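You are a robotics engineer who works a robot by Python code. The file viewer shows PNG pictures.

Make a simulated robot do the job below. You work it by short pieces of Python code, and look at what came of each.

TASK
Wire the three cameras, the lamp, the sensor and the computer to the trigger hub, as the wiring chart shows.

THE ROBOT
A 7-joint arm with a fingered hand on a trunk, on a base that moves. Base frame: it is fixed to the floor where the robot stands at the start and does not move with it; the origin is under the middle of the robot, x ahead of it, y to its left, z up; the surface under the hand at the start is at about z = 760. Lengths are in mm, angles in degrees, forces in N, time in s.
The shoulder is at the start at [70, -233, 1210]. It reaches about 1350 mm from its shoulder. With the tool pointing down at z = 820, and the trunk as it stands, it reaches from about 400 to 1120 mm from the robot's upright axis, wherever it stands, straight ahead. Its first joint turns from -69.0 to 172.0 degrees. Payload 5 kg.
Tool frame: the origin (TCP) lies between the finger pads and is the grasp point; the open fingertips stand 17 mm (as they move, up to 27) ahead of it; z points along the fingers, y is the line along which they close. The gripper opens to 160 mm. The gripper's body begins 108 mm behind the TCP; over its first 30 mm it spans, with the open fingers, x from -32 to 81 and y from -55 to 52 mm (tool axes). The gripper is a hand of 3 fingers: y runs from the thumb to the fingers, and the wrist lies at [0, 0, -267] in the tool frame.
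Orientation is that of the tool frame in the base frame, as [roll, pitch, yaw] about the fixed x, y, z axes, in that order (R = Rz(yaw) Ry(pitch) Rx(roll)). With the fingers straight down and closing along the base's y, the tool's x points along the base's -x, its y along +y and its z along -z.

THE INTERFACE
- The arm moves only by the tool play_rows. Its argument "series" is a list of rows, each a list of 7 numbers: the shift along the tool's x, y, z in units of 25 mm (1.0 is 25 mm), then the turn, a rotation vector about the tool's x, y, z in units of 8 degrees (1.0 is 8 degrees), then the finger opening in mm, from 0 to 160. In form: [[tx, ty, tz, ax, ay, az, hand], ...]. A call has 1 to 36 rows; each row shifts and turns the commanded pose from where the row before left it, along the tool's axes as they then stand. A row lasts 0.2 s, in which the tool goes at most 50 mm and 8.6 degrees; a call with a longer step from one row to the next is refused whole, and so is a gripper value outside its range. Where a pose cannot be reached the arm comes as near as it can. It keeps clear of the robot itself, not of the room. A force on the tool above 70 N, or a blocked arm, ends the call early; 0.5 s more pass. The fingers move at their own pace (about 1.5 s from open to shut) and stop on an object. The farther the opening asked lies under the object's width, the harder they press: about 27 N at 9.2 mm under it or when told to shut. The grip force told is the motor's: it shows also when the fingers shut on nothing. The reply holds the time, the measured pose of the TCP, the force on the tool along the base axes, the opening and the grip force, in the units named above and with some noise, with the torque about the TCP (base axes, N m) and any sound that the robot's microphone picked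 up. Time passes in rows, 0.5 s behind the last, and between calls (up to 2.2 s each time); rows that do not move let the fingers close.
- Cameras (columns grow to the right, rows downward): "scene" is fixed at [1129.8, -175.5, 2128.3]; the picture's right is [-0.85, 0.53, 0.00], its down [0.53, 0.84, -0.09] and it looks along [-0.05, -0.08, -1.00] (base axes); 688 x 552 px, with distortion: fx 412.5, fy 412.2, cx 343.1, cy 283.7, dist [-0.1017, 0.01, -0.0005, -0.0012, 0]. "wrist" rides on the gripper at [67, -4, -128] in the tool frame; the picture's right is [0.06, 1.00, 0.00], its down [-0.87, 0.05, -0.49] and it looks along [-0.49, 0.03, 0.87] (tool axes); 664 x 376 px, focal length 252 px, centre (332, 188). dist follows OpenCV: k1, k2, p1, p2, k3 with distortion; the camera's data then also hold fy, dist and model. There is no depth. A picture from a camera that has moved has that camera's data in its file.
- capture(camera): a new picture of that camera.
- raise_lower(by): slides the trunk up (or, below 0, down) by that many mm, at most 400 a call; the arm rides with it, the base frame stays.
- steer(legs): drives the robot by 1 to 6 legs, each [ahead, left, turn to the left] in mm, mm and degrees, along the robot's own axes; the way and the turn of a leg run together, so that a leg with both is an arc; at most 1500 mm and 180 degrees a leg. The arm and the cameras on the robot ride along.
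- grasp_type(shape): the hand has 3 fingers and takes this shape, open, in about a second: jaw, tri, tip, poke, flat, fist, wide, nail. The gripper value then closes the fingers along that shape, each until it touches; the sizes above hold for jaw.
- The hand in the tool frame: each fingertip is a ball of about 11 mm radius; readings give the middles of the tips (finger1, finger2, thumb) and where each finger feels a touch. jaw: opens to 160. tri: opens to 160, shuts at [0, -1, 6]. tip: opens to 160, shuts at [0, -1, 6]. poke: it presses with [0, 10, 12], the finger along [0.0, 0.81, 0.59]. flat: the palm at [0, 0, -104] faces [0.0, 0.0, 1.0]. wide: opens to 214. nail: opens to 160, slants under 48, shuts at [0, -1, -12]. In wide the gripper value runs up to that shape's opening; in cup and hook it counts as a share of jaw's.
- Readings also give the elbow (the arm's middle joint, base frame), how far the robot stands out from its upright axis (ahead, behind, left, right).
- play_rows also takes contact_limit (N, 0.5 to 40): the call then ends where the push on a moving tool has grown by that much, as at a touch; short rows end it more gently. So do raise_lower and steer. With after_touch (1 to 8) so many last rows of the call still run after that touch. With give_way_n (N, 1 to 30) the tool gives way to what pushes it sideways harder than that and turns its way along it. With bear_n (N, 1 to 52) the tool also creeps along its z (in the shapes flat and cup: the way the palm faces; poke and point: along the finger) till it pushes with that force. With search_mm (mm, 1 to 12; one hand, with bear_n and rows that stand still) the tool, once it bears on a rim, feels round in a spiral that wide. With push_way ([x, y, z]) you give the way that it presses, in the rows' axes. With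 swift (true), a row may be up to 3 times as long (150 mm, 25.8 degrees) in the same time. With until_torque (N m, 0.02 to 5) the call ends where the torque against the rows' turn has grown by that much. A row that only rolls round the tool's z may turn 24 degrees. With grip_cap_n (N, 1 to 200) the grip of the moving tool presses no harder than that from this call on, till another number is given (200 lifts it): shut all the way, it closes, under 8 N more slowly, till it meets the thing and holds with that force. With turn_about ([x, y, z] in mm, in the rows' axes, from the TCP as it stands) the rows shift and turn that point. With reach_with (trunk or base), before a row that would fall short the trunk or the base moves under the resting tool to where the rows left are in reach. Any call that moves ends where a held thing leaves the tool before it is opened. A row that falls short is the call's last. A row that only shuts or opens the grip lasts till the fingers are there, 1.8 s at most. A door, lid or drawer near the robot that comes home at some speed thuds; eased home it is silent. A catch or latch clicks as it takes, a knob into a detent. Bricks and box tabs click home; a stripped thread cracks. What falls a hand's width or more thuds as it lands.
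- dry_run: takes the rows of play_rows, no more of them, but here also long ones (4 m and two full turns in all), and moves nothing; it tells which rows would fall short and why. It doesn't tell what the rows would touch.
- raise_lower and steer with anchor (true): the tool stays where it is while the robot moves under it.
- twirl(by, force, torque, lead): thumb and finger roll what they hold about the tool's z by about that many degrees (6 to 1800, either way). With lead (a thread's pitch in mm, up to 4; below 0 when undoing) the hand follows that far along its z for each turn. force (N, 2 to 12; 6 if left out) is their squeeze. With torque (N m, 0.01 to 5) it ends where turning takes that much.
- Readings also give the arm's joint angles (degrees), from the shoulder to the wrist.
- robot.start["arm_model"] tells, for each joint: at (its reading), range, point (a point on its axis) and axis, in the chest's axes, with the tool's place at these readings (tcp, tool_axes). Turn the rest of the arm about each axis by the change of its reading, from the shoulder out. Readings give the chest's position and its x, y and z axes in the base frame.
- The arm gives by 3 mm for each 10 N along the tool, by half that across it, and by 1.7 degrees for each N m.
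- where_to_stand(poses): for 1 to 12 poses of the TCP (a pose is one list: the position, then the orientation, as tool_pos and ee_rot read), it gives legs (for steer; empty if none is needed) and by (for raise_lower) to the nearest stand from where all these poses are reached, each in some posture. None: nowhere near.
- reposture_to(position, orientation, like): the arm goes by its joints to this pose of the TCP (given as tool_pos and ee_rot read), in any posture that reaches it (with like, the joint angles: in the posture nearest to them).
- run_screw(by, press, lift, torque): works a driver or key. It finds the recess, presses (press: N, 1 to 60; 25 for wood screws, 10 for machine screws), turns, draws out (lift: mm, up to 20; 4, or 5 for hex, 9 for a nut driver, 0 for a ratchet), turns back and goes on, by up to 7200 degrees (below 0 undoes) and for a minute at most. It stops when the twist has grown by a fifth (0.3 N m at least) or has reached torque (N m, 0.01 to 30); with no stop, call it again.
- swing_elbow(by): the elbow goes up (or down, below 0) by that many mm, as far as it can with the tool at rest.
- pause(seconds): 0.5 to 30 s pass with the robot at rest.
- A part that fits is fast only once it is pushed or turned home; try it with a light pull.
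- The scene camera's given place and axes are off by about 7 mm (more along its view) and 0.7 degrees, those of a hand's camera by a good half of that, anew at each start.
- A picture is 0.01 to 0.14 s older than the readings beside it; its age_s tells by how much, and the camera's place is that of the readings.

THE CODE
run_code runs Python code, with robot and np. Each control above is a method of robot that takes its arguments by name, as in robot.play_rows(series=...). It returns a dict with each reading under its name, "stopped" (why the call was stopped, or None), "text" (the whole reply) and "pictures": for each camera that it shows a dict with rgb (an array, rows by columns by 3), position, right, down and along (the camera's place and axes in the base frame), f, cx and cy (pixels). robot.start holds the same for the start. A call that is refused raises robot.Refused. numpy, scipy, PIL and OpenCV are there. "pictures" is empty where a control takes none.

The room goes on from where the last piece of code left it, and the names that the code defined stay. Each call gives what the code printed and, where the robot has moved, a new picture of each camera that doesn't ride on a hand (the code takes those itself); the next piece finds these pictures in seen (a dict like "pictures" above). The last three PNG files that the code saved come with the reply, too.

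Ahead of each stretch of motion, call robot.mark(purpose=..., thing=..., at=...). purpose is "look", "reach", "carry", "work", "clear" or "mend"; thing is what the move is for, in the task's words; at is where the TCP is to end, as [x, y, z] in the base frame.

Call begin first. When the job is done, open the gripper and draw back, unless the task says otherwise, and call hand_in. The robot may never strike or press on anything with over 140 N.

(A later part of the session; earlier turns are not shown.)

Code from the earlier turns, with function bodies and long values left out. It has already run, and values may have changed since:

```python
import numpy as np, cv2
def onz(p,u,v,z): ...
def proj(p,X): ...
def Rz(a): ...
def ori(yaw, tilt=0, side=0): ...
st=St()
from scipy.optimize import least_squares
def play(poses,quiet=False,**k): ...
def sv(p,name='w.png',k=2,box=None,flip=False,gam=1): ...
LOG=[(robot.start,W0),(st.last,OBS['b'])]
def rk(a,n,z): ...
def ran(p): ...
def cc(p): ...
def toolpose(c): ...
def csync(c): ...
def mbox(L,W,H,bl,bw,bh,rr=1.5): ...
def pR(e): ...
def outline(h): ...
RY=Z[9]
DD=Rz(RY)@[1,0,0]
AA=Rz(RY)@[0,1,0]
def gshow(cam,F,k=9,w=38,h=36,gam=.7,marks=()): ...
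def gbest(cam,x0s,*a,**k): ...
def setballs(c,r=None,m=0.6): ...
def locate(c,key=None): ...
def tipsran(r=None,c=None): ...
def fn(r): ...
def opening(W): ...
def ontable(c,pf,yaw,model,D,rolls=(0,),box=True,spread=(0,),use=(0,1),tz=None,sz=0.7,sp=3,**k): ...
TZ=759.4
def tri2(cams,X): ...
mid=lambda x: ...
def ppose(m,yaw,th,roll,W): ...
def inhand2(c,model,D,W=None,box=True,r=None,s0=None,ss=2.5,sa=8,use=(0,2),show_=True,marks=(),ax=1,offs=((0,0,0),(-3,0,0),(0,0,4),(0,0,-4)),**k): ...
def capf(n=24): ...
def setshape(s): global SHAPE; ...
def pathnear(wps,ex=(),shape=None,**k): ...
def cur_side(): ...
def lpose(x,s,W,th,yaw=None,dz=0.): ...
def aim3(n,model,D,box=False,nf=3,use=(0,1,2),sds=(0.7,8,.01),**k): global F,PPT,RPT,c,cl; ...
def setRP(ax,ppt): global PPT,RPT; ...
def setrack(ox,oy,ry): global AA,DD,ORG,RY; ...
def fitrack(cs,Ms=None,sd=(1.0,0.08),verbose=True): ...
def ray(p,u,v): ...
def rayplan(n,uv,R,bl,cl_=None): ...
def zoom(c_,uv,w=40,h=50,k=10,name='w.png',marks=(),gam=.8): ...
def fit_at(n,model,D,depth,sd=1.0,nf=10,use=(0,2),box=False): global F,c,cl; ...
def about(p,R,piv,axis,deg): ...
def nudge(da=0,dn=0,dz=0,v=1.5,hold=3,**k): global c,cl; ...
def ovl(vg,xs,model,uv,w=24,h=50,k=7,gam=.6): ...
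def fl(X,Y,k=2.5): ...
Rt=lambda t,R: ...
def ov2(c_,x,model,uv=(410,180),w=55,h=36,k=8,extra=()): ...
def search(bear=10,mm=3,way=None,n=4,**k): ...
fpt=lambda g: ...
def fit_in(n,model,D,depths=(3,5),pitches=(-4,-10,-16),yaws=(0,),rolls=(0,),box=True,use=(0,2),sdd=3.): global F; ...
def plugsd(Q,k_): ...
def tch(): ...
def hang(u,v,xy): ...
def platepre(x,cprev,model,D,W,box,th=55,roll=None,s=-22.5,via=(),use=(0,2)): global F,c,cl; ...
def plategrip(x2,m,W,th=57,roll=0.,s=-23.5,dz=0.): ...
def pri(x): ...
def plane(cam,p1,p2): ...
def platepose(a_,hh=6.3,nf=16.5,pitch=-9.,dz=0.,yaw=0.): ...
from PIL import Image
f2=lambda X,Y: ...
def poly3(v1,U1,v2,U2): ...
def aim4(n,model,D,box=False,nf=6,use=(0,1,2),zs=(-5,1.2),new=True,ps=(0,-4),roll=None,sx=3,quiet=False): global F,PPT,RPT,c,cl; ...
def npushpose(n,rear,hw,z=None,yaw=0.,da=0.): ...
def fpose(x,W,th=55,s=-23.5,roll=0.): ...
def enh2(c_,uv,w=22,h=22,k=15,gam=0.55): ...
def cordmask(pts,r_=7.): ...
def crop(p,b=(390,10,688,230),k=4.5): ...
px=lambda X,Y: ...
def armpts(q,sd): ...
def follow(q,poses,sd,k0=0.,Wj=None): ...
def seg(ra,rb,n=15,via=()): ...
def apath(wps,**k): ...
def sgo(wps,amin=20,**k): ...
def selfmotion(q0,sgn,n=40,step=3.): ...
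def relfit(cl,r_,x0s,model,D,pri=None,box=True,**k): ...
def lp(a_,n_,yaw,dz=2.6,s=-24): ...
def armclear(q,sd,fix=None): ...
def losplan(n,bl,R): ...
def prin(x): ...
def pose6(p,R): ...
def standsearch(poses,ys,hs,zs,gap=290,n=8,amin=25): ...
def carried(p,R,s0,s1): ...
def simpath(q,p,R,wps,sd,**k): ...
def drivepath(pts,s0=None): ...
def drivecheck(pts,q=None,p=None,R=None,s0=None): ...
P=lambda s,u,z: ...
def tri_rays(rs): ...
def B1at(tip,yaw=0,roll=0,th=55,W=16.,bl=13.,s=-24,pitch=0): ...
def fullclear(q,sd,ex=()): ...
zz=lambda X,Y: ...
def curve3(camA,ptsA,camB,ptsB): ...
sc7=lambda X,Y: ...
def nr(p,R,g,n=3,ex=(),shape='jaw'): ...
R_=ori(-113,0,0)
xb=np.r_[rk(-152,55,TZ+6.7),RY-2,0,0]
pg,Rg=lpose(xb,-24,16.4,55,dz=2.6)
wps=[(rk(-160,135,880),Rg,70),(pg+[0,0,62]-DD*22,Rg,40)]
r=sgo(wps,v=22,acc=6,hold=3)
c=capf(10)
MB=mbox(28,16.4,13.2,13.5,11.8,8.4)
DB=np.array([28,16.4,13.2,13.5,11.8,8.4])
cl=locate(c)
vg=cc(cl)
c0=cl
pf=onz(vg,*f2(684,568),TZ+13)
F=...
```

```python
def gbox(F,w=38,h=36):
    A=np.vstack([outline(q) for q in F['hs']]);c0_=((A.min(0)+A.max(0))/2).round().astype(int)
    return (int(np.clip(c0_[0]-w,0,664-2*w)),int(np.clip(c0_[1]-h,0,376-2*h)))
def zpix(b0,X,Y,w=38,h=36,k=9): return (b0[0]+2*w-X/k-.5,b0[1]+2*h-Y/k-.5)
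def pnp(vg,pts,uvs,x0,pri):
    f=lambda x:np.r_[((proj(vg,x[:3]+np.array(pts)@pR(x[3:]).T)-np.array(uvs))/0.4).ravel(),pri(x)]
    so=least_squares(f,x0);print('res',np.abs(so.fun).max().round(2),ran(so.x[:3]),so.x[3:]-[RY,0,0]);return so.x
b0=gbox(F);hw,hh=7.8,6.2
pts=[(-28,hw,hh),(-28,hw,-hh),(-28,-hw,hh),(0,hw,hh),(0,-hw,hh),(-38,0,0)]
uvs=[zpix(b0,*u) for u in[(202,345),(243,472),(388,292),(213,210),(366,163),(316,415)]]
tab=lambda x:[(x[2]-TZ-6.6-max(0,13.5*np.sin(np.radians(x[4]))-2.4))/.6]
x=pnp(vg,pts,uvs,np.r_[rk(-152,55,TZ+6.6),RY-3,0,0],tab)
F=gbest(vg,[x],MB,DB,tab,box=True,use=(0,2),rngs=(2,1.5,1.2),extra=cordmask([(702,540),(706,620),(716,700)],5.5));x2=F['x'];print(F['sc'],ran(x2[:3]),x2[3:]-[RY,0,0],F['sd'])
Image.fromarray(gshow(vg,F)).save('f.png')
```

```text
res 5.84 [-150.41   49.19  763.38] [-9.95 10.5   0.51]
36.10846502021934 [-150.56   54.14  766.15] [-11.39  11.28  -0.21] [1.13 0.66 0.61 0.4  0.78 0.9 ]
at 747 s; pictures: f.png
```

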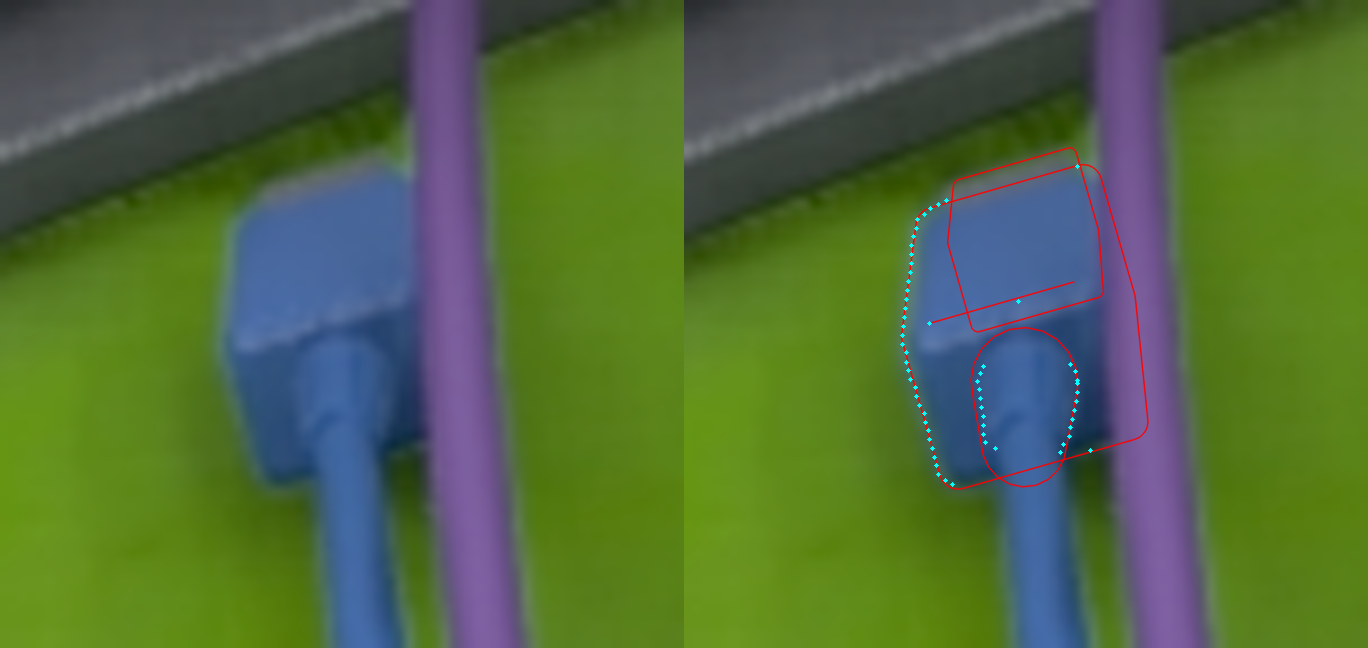

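```python
xb=x2.copy();xq=xb.copy();xq[4]=0
pg,Rg=lpose(xq,-24,16.4,52,dz=2.6);g=opening(16.4)+5
wps=[(pg+[0,0,35]-DD*6,Rg,g+4),(pg+[0,0,13],Rg,g)]
print(pathnear(wps,v=12));r=sgo(wps,v=12,acc=5,blend=10,hold=2);print(r['fingertips'],r.get('touch'))
c=capf(10);LOG.append((st.last,c));sv(c,'w.png',2,flip=True);cl=locate(c);vg=cc(cl);setballs(cl)
F=gbest(vg,[xb+[0,0,0,dy,dp,0] for dp in(0,-5,-10) for dy in(0,5)],MB,DB,tab,box=True,use=(0,2));x3=F['x'];print(F['sc'],ran(x3[:3]),x3[3:]-[RY,0,0],F['sd'])
Image.fromarray(gshow(vg,F)).save('f.png')
```

```text
[('H_SENS', (11.8, 'f20.25')), ('table', (14.3, 'thnail')), ('plate', (40.2, 'f2nail')), ('hub', (52.9, 'f20.0'))]
7 clear (126, 'holder1') | every row is in reach
arm ((131, 'holder1'), 48, array([  4.,  43., -26.,  87.,  24., -60.,  -4.]))
t 749.2 pos [539.4, -160.6, 795.4] rot [153.2, 46.5, 109.0] F [0.8, 0.0, -0.1] M [0.0, 0.01, -0.03] w 20.4 gf 0.0 stop None
[[15.5, 19.6, 6.1], [-15.1, 19.9, 6.6], [0.7, -22.3, 4.4]] None
sockets ['C_DATA'] shift [ 0.83  1.17 -0.74 -0.02  0.02 -0.  ] res 0.013453991852827587
57.050909190496355 [-150.37   46.48  765.04] [-11.37  -4.18   5.86] [0.55 0.47 0.23 0.23 0.46 0.61]
at 750 s; pictures: scene, w.png, f.png
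```

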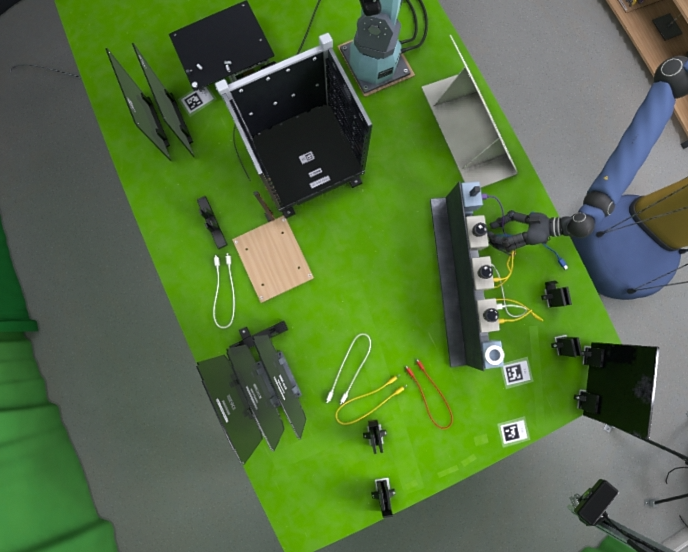

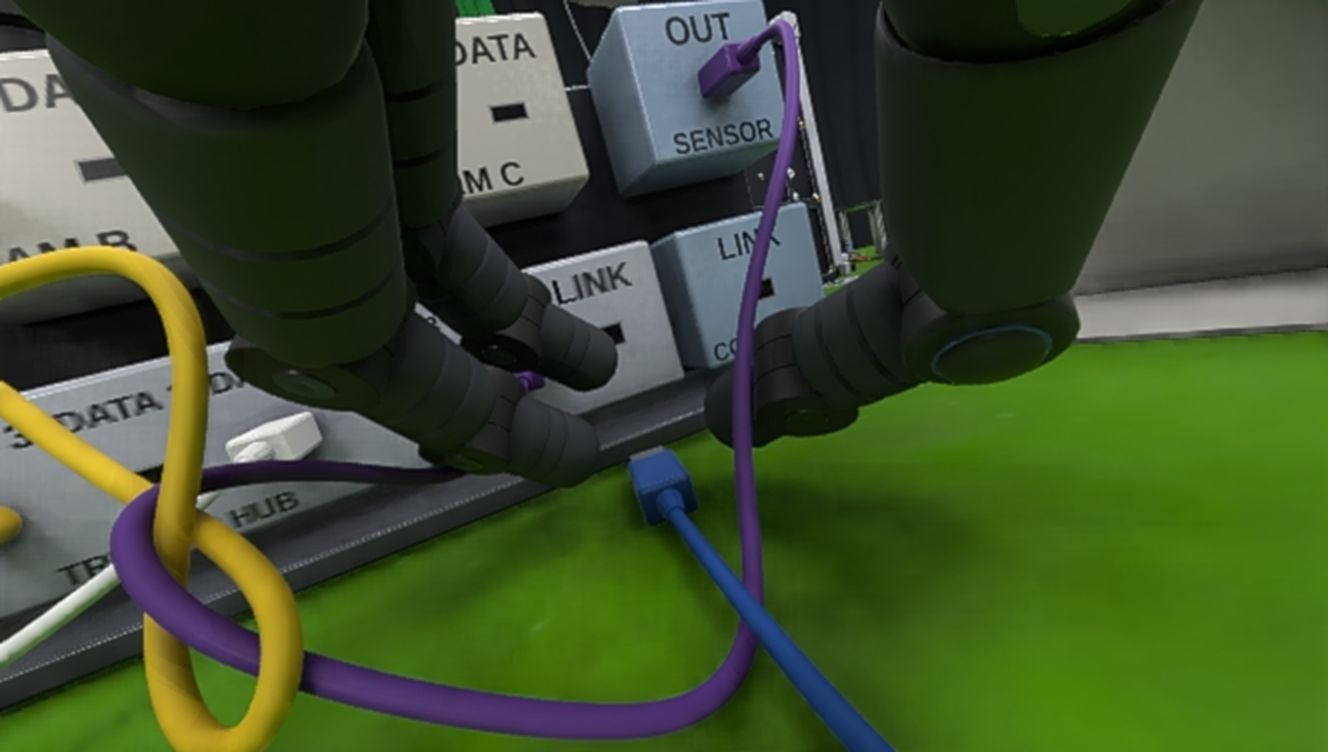

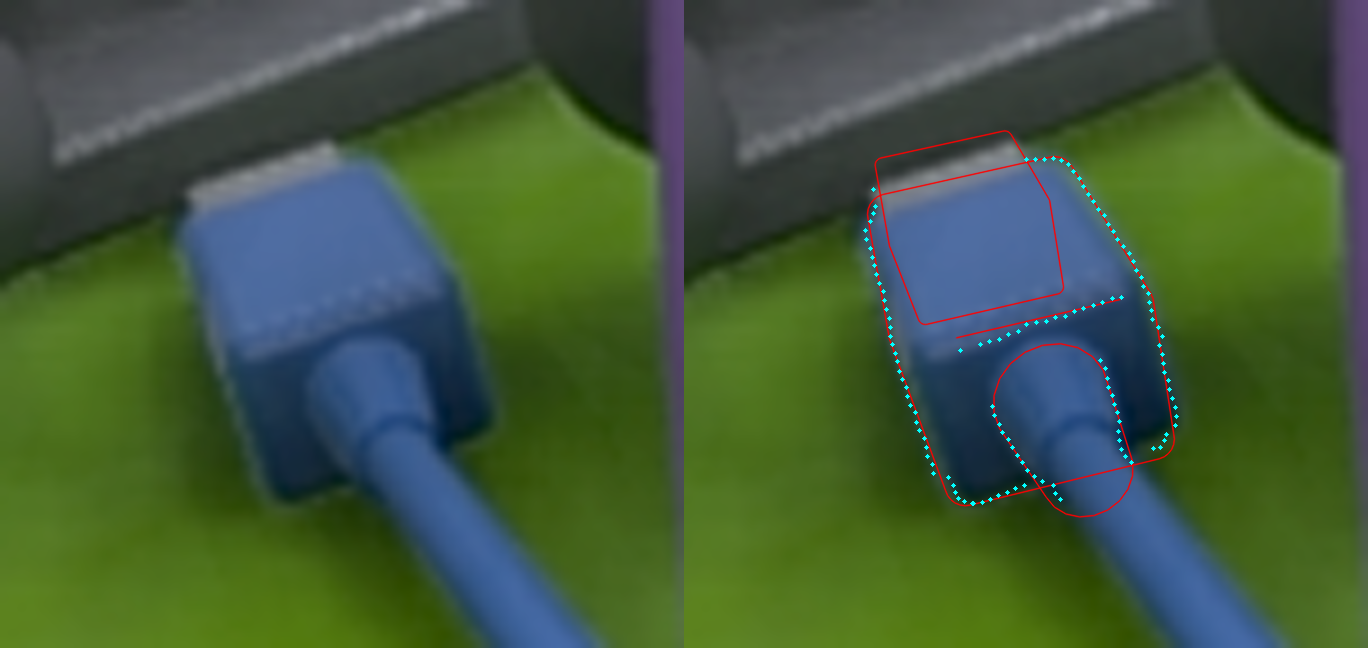

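```python
flat=lambda x:[(x[2]-TZ-6.6)/.3,x[4]/1.,x[5]/1.]
F=gbest(vg,[np.r_[x3[:2]-DD[:2]*d,TZ+6.6,x3[3],0,0] for d in(0,3,6)],MB,DB,flat,box=True,use=(0,));x4=F['x'];print(F['sc'],ran(x4[:3]),x4[3:]-[RY,0,0],F['sd'])
rear=lambda x:x[:3]+pR(x[3:])@[-28,0,0]
print('tri',ran(tri2([cc(c0),vg],[mid(x2),mid(x4)])),ran(mid(x4)),ran(mid(x2)))
csync(cl)
xq=x4.copy();xq[4:]=0;xq[:3]=rk(*ran(x4[:3])[:2]+[0,1.5],TZ+6.6)
pg,Rg=lpose(xq,-23,16.4,54,dz=2.6);print(ran(pg),ran(st.p),nr(pg,Rg,st.g))
r=sgo([(pg+[0,0,3],Rg,None),(pg,Rg,None)],v=5,acc=3,blend=1.5,hold=1,quiet=True);print('down',fn(r),r.get('touch'))
r=play([(st.p,st.R,0.)]*2,grip_cap_n=4,quiet=True);print(fn(r),r['finger_force'],r['fingertips'],r.get('touch'))
c=capf(8);sv(c,'w.png',2,flip=True)
```

```text
56.90463144102575 [-149.13   51.13  765.82] [-12.14   0.59   1.29] [0.5  0.42 0.19 0.25 0.4  0.46]
tri [-148.77   55.93  762.17] [-146.18   64.82  765.97] [-147.85   67.6   768.88]
[-147.16   76.13  783.85] [-148.99   78.17  796.24] [(1.2, 'table', 'thnail'), (9.4, 'H_SENS', 'f20.5'), (31.1, 'plate', 'f2nail')]
4 clear (116, 'holder1') | every row is in reach
arm ((118, 'holder1'), 55, array([  6.,  42., -30.,  84.,  29., -59.,  -5.]))
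time_s: 750.3
tool_pos: [539.4, -160.9, 795.5]
ee_rot: [153.2, 46.5, 109.0]
wrist_force: [-0.2, 0.6, 0.6]
moment: [0.02, -0.03, 0.01]
width: 27.9
finger_force: 0.0
shape: jaw
fingertips: [[15.5, 25.2, 7.1], [-15.4, 24.5, 6.0], [-0.7, -25.4, 3.7]]
joint angles: [4.1, 43.0, -26.9, 86.2, 25.0, -59.6, -4.4]
elbow: [-75.6, -246.5, 1114.0]
joints allow a turn about the tool's z of: [180.0, -290.0]
trunk travel left (down, up): [-923.0, 17.0]
robot x, y, heading: [-356.6, 301.4, 14.9]
stands out: [797.0, 280.0, 280.0, 712.0]
chest position: [-354.8, 296.6, 1531.6]
chest axes: [[0.9668, 0.2556, -0.0025], [-0.2556, 0.9668, 0.0052], [0.0037, -0.0044, 1.0]]
stops so far: 1, the hardest at 76 N
stopped in row 2: the held thing left the tool; the commanded pose is now the measured one
down [0.45 0.45 0.6 ] None
[-0.01  0.18  0.33] 0.0 [[14.5, 6.3, 7.3], [-15.3, 4.9, 7.2], [-0.6, -10.0, 4.2]] [[19.8, 4.0, 16.1], None, None]
at 752 s; pictures: scene, w.png
```

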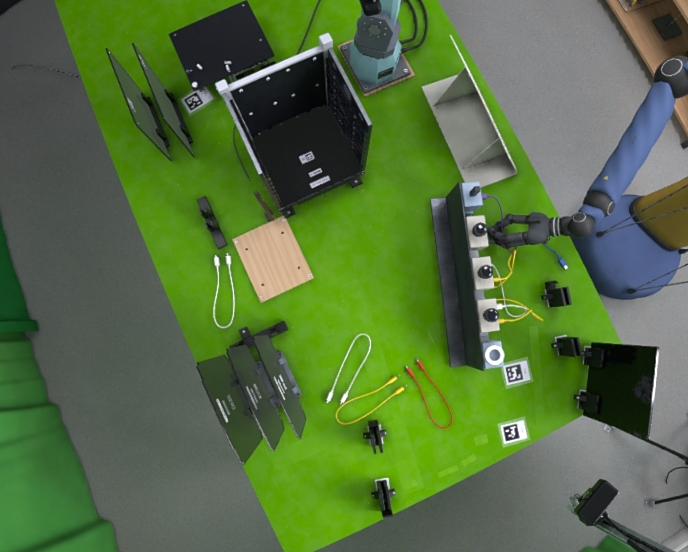

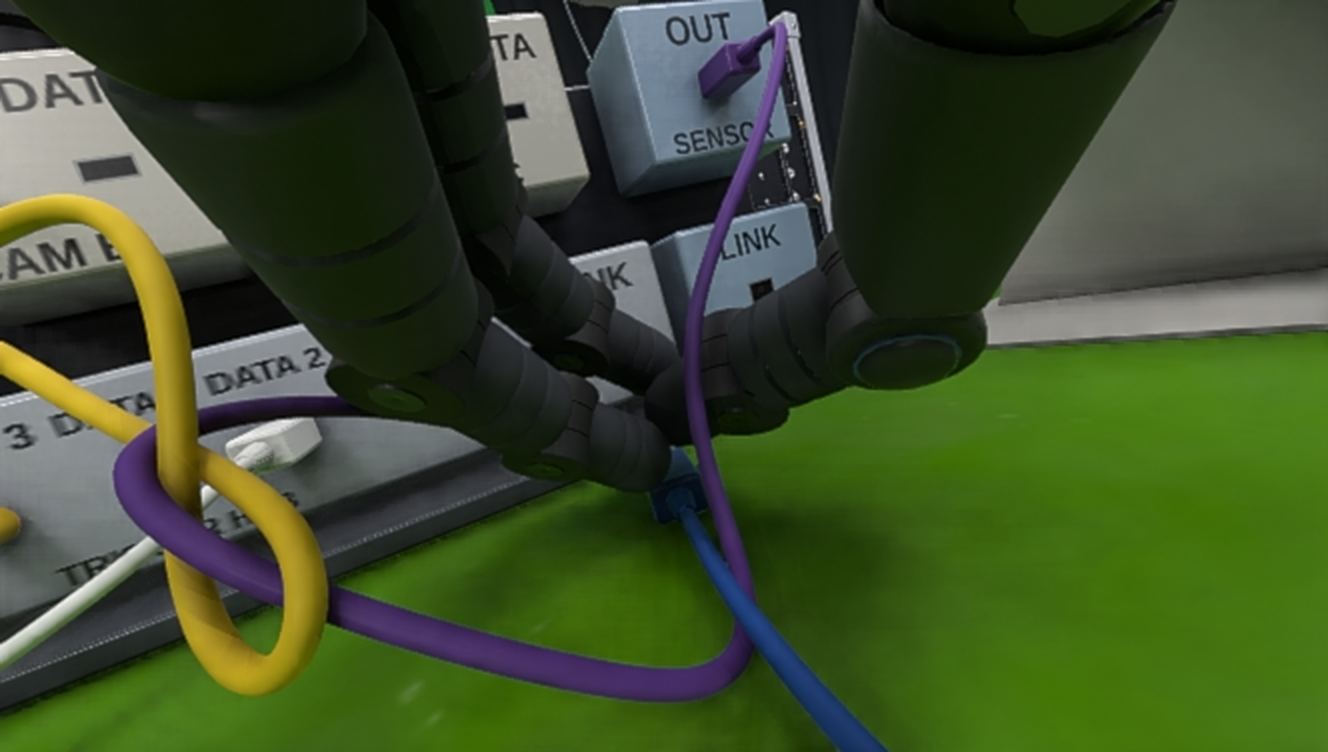

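```python
robot.mark(purpose='mend',thing='blue lead',at=pg.tolist())
r=play([(st.p+[0,0,1],st.R,26.4)],quiet=True);print(r['stopped'],r['fingertips'],r.get('touch'))
c=capf(10);cl=locate(c);vg=cc(cl);setballs(cl);sv(c,'w.png',2,flip=True)
F=gbest(vg,[x4+[0,0,0,dy,0,0]-np.r_[DD*d+AA*e,0,0,0] for d in(0,3) for dy in(-5,0,5) for e in(0,2)],MB,DB,flat,box=True,use=(0,));x4=F['x'];print(F['sc'],ran(x4[:3]),x4[3:]-[RY,0,0],F['sd'])
Image.fromarray(gshow(vg,F)).save('f.png');csync(cl)
```

```text
None [[14.4, 24.6, 5.6], [-15.5, 23.1, 7.3], [0.1, -25.1, 4.7]] None
sockets ['C_DATA'] shift [ 0.28  1.97 -0.65 -0.03  0.01  0.  ] res 0.015785861884296537
54.517672112888945 [-150.48   52.32  766.1 ] [-11.1   -2.21   0.21] [0.56 0.47 0.21 0.26 0.33 0.51]
at 754 s; pictures: scene, w.png, f.png
```

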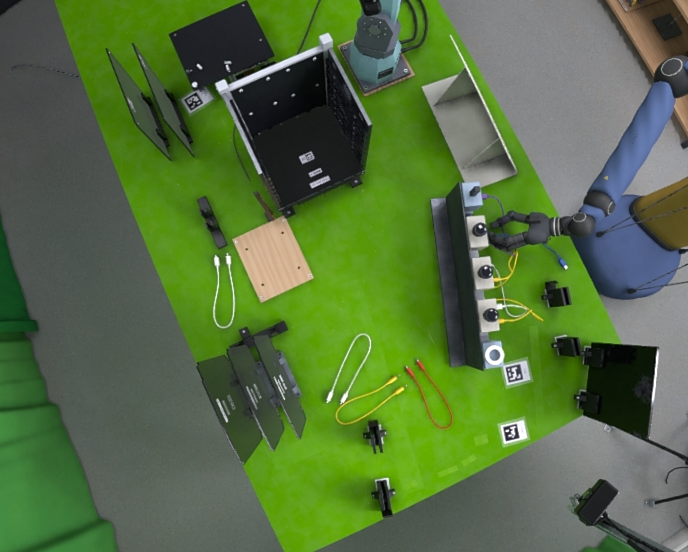

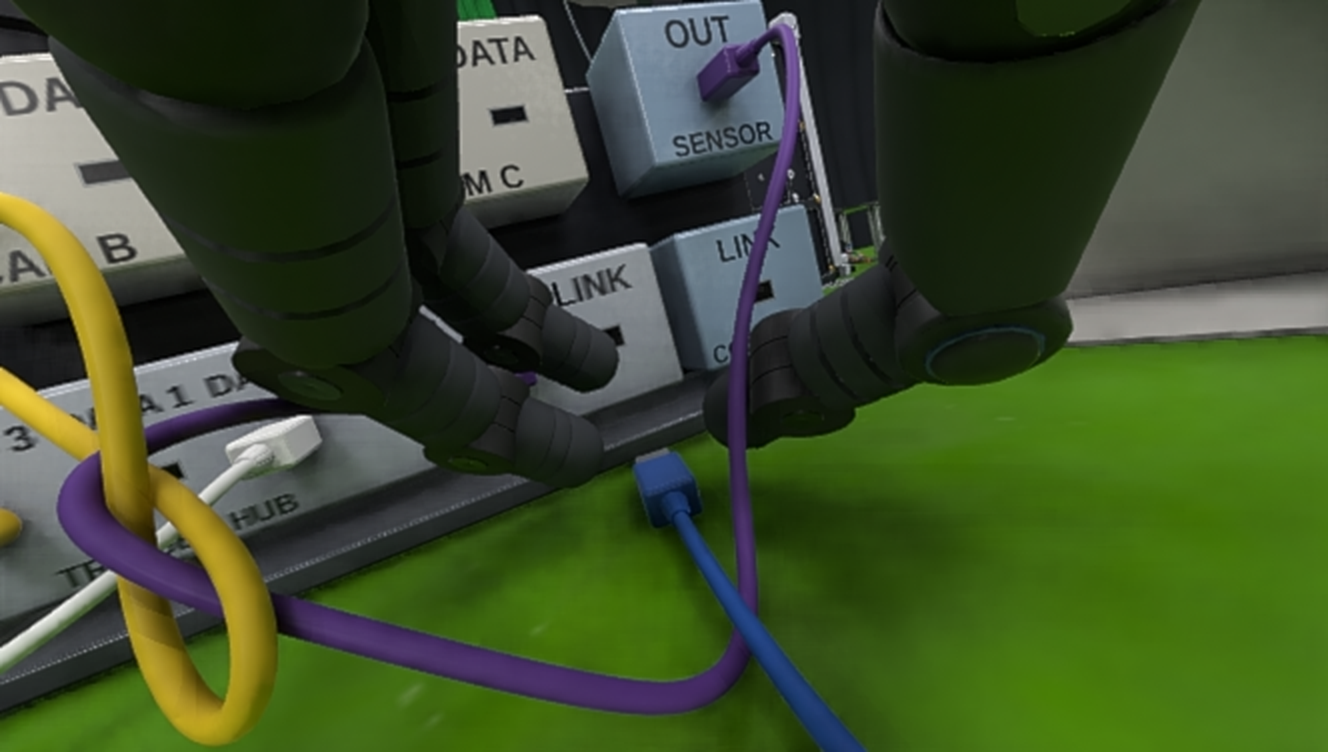

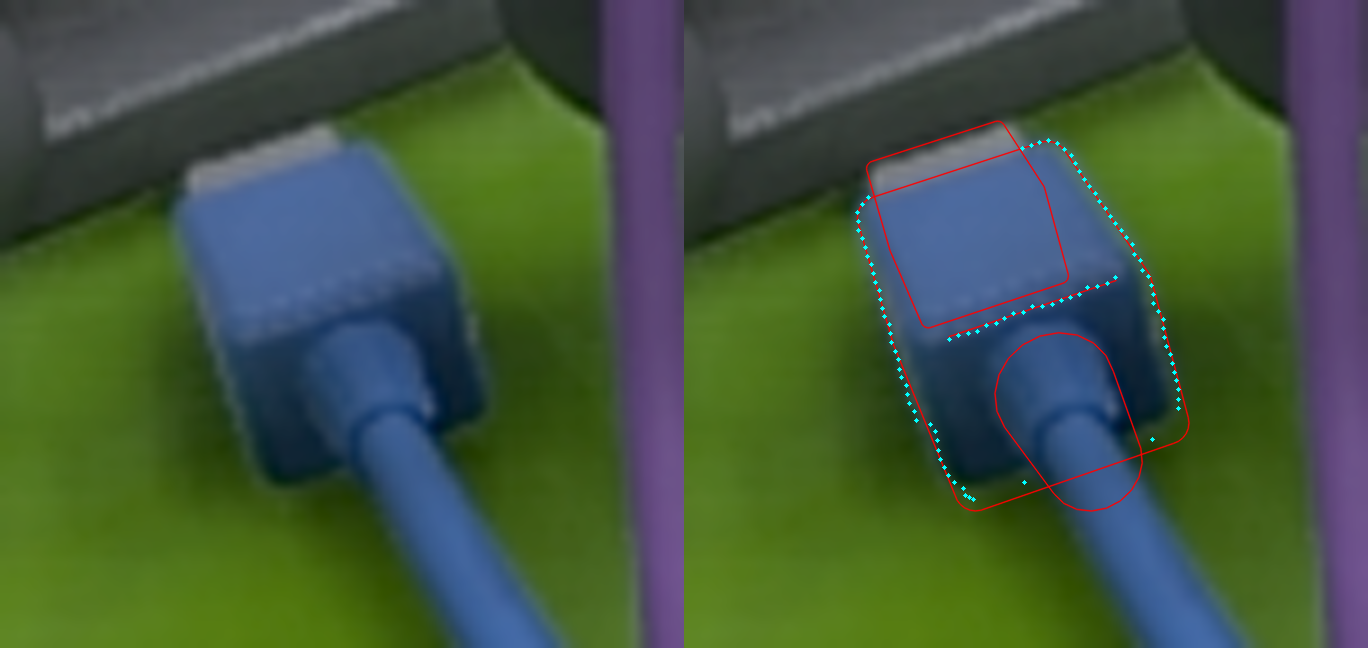

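```python
MB=mbox(28,16,12.8,13.5,11.6,8.3);DB=np.array([28,16,12.8,13.5,11.6,8.3])
xq=np.r_[rk(-150.6,50.8,TZ+6.4),RY-11,0,0]
pg,Rg=lpose(xq,-23,16,54,dz=2.4)
robot.mark(purpose='reach',thing='blue lead',at=pg.tolist())
r=sgo([(pg+[0,0,3],Rg,None),(pg,Rg,None)],v=5,acc=3,blend=1.5,hold=1,quiet=True);print('down',fn(r),r.get('touch'))
if not r['stopped']:
    r=play([(st.p,st.R,0.)]*2,grip_cap_n=4,quiet=True);print(fn(r),r['finger_force'],r['fingertips'],r.get('touch'))
c=capf(8);sv(c,'w.png',2,flip=True);cl=locate(c);print(tipsran(c=cl).round(1))
```

```text
4 clear (122, 'holder1') | every row is in reach
arm ((124, 'holder1'), 55, array([  5.,  43., -29.,  84.,  27., -57.,  -4.]))
down [-1.92  1.61  6.2 ] [None, None, [6.7, -26.4, 19.0]]
[-0.75  0.35  2.38] 2.4 [[15.4, 16.0, 5.7], [-14.7, 4.8, 4.5], [-0.5, -15.6, 5.4]] [[11.9, 7.6, 6.3], None, [5.4, -5.3, 5.7]]
sockets [] shift [0. 0. 0. 0. 0. 0.] res None
[[-127.8   71.9  772.6]
 [-152.    63.   791.8]
 [-162.8   76.8  774.1]]
at 757 s; pictures: scene, w.png
```

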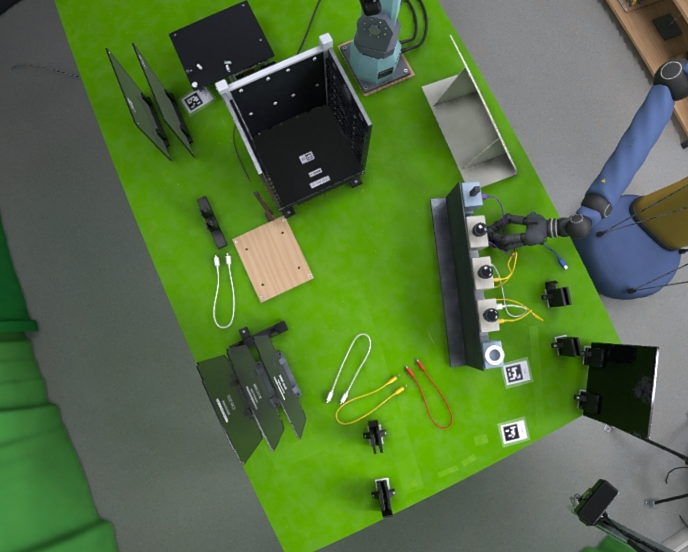

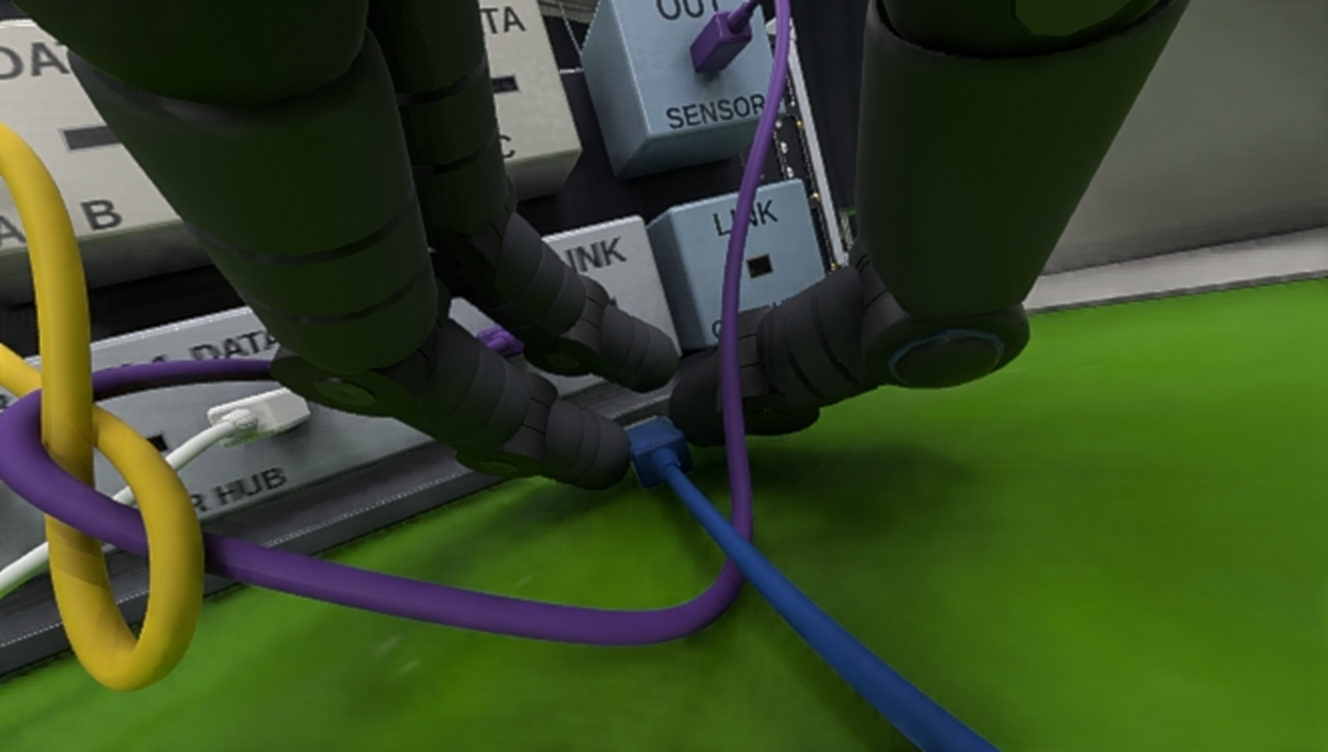

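```python
robot.mark(purpose='carry',thing='blue lead',at=rk(-176,40,796).tolist())
pT,RT=toolpose(cl);t_=np.array(st.last['fingertips']);mT=(t_[0]+t_[2])/2
m0=st.p+st.R@mT;print(ran(m0))
def atmid(m,R): return np.array(m)-R@mT
R1=Rz(7)@st.R
r=sgo([(atmid(m0+[0,0,8]-AA*6,Rz(2)@st.R),Rz(2)@st.R,0),(atmid(rk(-166,66,790.5),R1),R1,0)],v=6,w=3,acc=3,blend=5,hold=1,quiet=True);print(r['stopped'],fn(r),r['finger_force'],r['fingertips'],r.get('touch'))
c=capf(8);sv(c,'w.png',2,flip=True);cl=locate(c)
RPT=RT.T@pR([RY-11,0,0]);PPT=mT+RPT@[24,0,-6]
F=inhand2(cl,MB,DB,s0=-24,sa=12)
```

```text
[-146.06   73.32  774.93]
6 clear (126, 'holder1') | every row is in reach
arm ((124, 'holder1'), 57, array([  0.,  46., -23.,  87.,  18., -52.,  -2.]))
None [ 0.14  0.85 -0.1 ] 2.9 [[15.4, 16.0, 5.7], [-14.7, 5.5, 6.5], [-0.3, -15.3, 3.0]] [[12.0, 8.8, 6.9], None, [4.8, -5.5, 5.2]]
sockets ['B_DATA'] shift [ 0.11  0.41 -0.25 -0.01  0.01  0.01] res 0.005518067385480664
sc 13 a,n,z [-163.91   48.96  787.41] ypr [-4.35 -4.73 -0.47] sd [1.08 0.71 0.25 0.66 0.91 0.81] moved [-6.29  1.5   3.39] [-0.37 -4.72 -0.84]
 touches in plug [[-17.2, 8.1, 2.8], [-17.4, -8.0, 4.2]] balls [[-18.6, 16.0, 3.6], [-1.9, -5.5, 20.3], [-18.2, -19.1, 6.0]]
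at 759 s; pictures: scene, w.png, f.png
```

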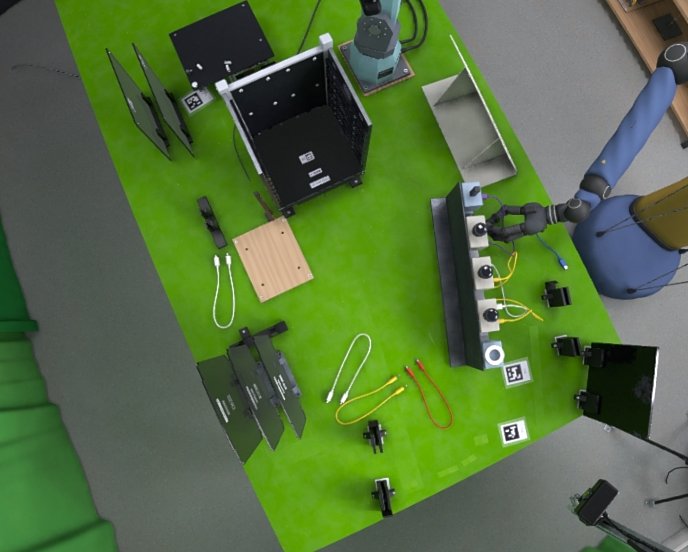

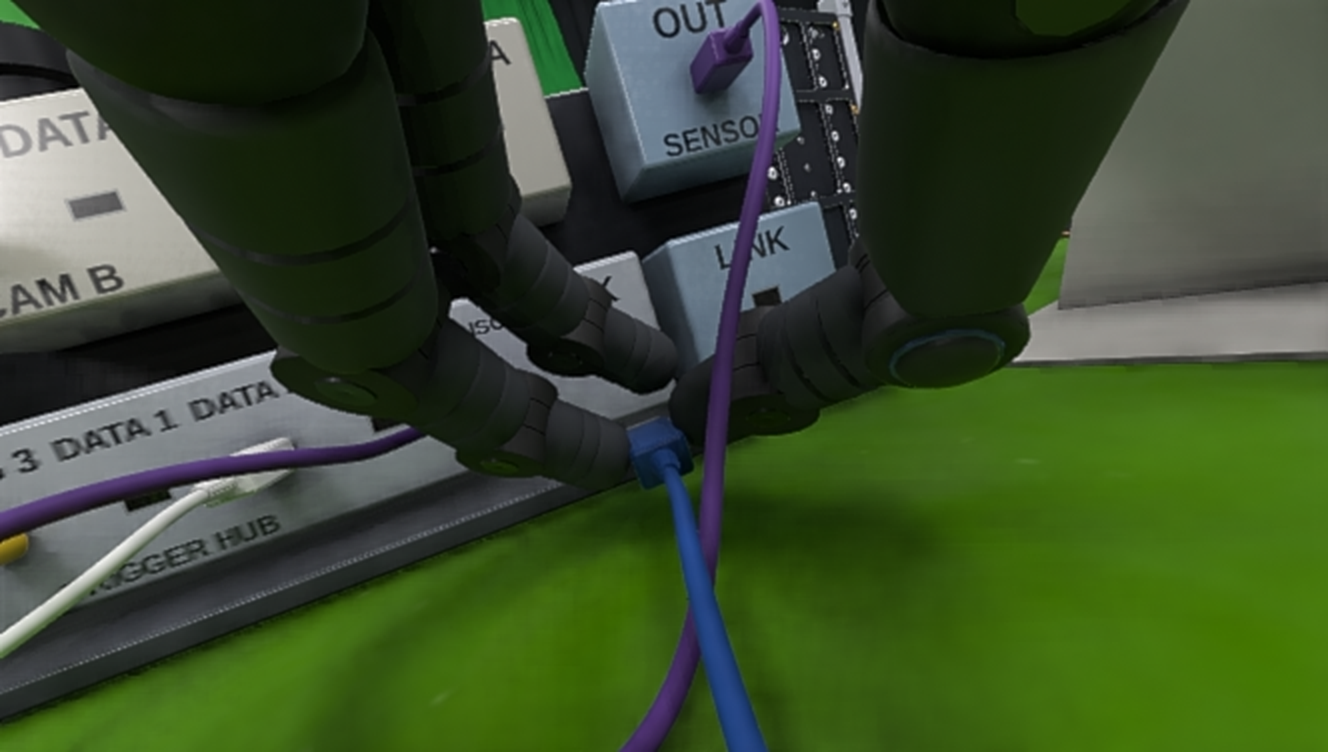

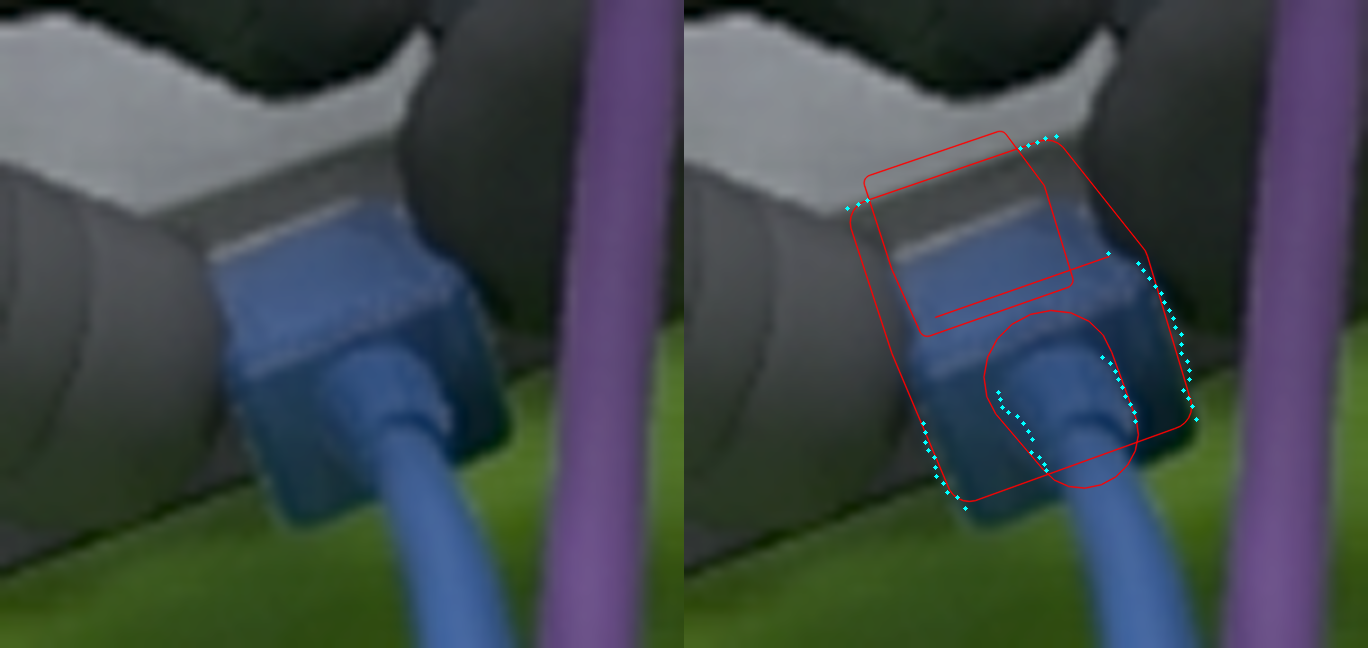

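```python
R1=Rz(2)@st.R
r=sgo([(atmid(rk(-176,42,790),R1),R1,0),(atmid(rk(-177,38.5,785),R1),R1,0)],v=7,w=3,acc=3,blend=4,hold=1,quiet=True);print(r['stopped'],fn(r),r['finger_force'],r['fingertips'],r.get('touch'))
c1=capf(8);cl1=locate(c1);r1=st.last;print(tipsran(c=cl1).round(1))
if not r['stopped'] and r['finger_force']>1.5:
    r=play([(st.p,st.R,17.5)],quiet=True);print(r['stopped'],fn(r),r['fingertips'],r.get('touch'))
c=capf(10);sv(c,'w.png',2,flip=True);cl=locate(c);vg=cc(cl)
u=proj(vg,toolpose(cl)[0]+toolpose(cl)[1]@mT-[0,0,6])[0]
Image.fromarray(np.hstack([zoom(cc(cl1),u,w=36,h=36,k=9,name=None,gam=.6),zoom(vg,u,w=36,h=36,k=9,name=None,gam=.6)])).save('f.png')
```

```text
7 clear (103, 'rack') | every row is in reach
arm ((146, 'chart'), 57, array([  1.,  46., -22.,  84.,  13., -47.,  -0.]))
None [0.49 0.8  1.1 ] 3.0 [[15.8, 16.0, 7.0], [-14.7, 5.5, 6.5], [-0.3, -15.3, 3.0]] [[11.3, 8.2, 5.5], None, [5.3, -5.2, 5.5]]
sockets [] shift [0. 0. 0. 0. 0. 0.] res None
[[-158.6   37.9  782.3]
 [-180.5   24.3  801.7]
 [-193.7   39.9  786.3]]
None [0.02 0.17 0.62] [[15.5, 21.1, 5.7], [-15.6, 16.9, 7.0], [-0.4, -20.7, 4.3]] None
sockets [] shift [0. 0. 0. 0. 0. 0.] res None
at 762 s; pictures: scene, w.png, f.png
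```

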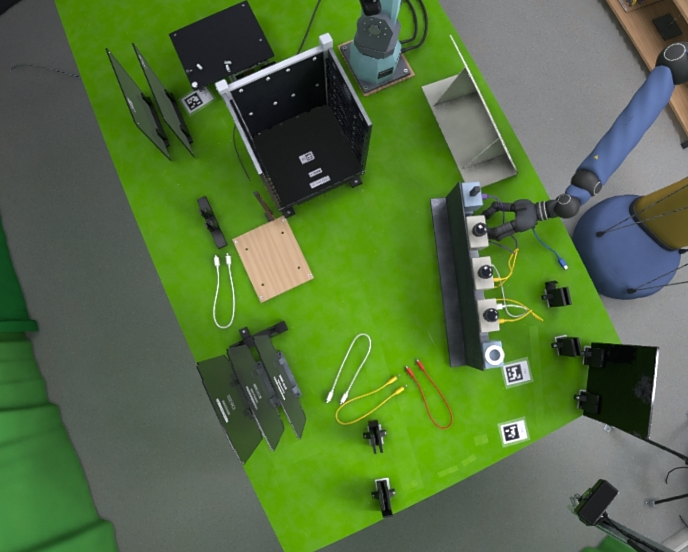

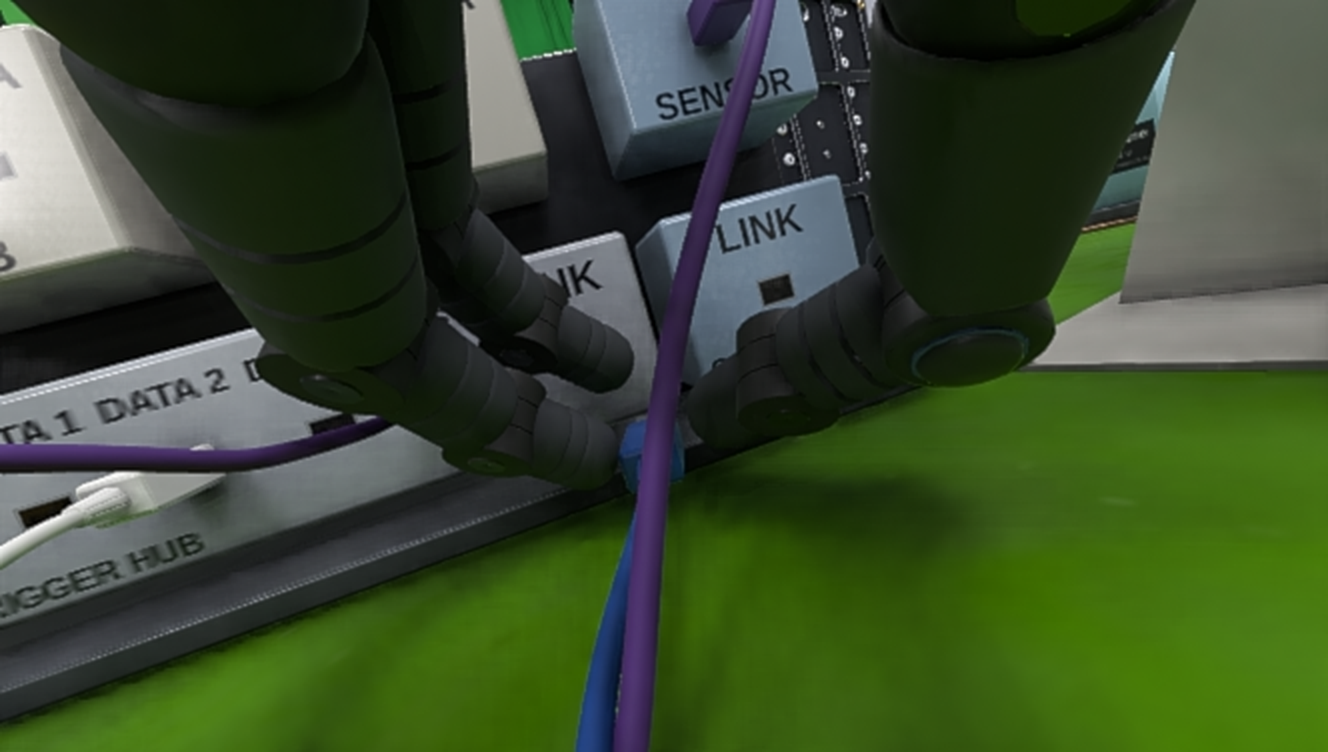

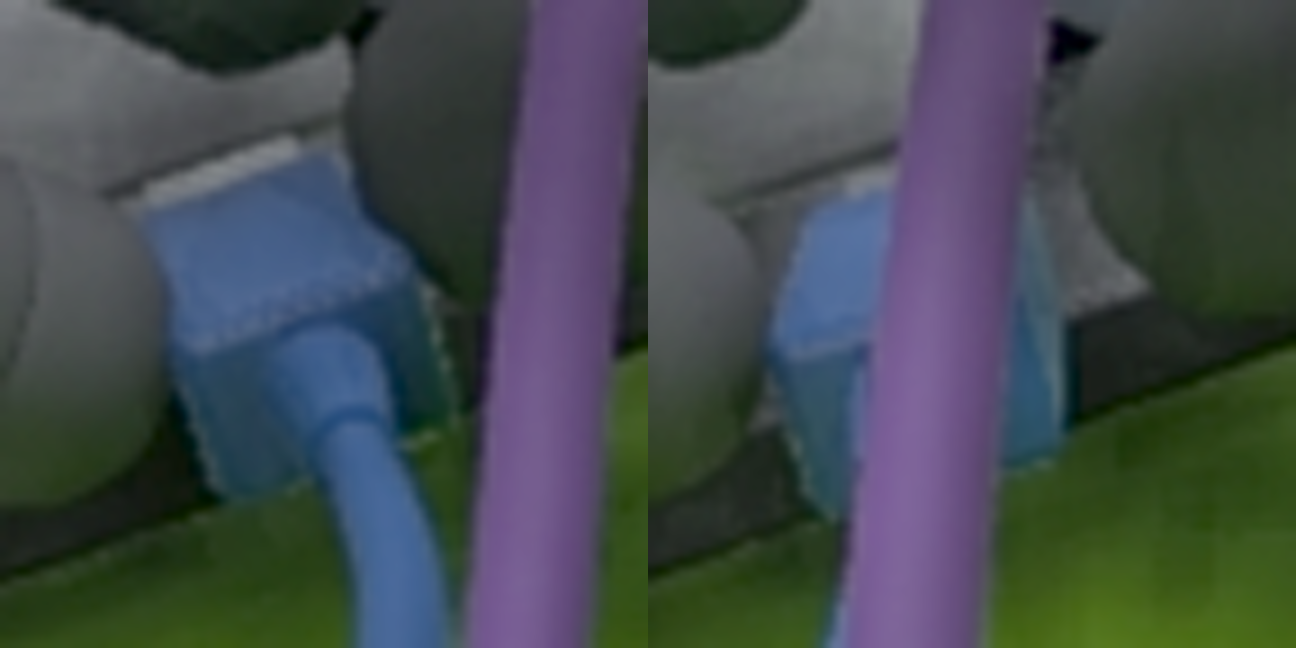

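```python
csync(cl)
pg,Rg,_=ppose(rk(-175,39.2,776.6),RY-9,55,0,16);print(nr(pg,Rg,19,n=4))
robot.mark(purpose='reach',thing='blue lead',at=pg.tolist())
r=sgo([(pg,Rg,None)],v=3,w=2,acc=2,hold=1,quiet=True);print('down',r['stopped'],fn(r),r.get('touch'))
c2=capf(6);r2=r
if not r['stopped']:
    r=play([(st.p,st.R,0.)]*2,grip_cap_n=5,quiet=True);print(fn(r),r['finger_force'],r['fingertips'],r.get('touch'))
c=capf(10);sv(c,'w.png',2,flip=True);cl=locate(c);vg=cc(cl);print(tipsran(c=cl).round(1))
u=proj(vg,toolpose(cl)[0]+toolpose(cl)[1]@mT)[0]
Image.fromarray(np.hstack([zoom(cc(c2),u,w=36,h=36,k=9,name=None,gam=.6),zoom(vg,u,w=36,h=36,k=9,name=None,gam=.6)])).save('f.png')
```

```text
[(3.1, 'plate', 'f1nail'), (3.2, 'H_SENS', 'f11.25'), (3.6, 'table', 'thnail'), (11.8, 'hub', 'f20.0')]
5 clear (103, 'rack') | every row is in reach
arm ((146, 'chart'), 60, array([  3.,  44., -24.,  82.,  21., -51.,  -1.]))
down None [ 0.45  0.67 -0.1 ] None
[ 0.19 -0.09  0.12] 4.9 [[14.9, 14.4, 6.5], [-14.8, 7.3, 5.5], [0.6, -15.7, 4.9]] [[11.9, 8.0, 6.5], None, [4.0, -7.0, 5.9]]
sockets [] shift [0. 0. 0. 0. 0. 0.] res None
[[-157.9   38.1  776.8]
 [-178.5   27.6  796.7]
 [-190.9   43.1  777.4]]
at 765 s; pictures: scene, w.png, f.png
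```

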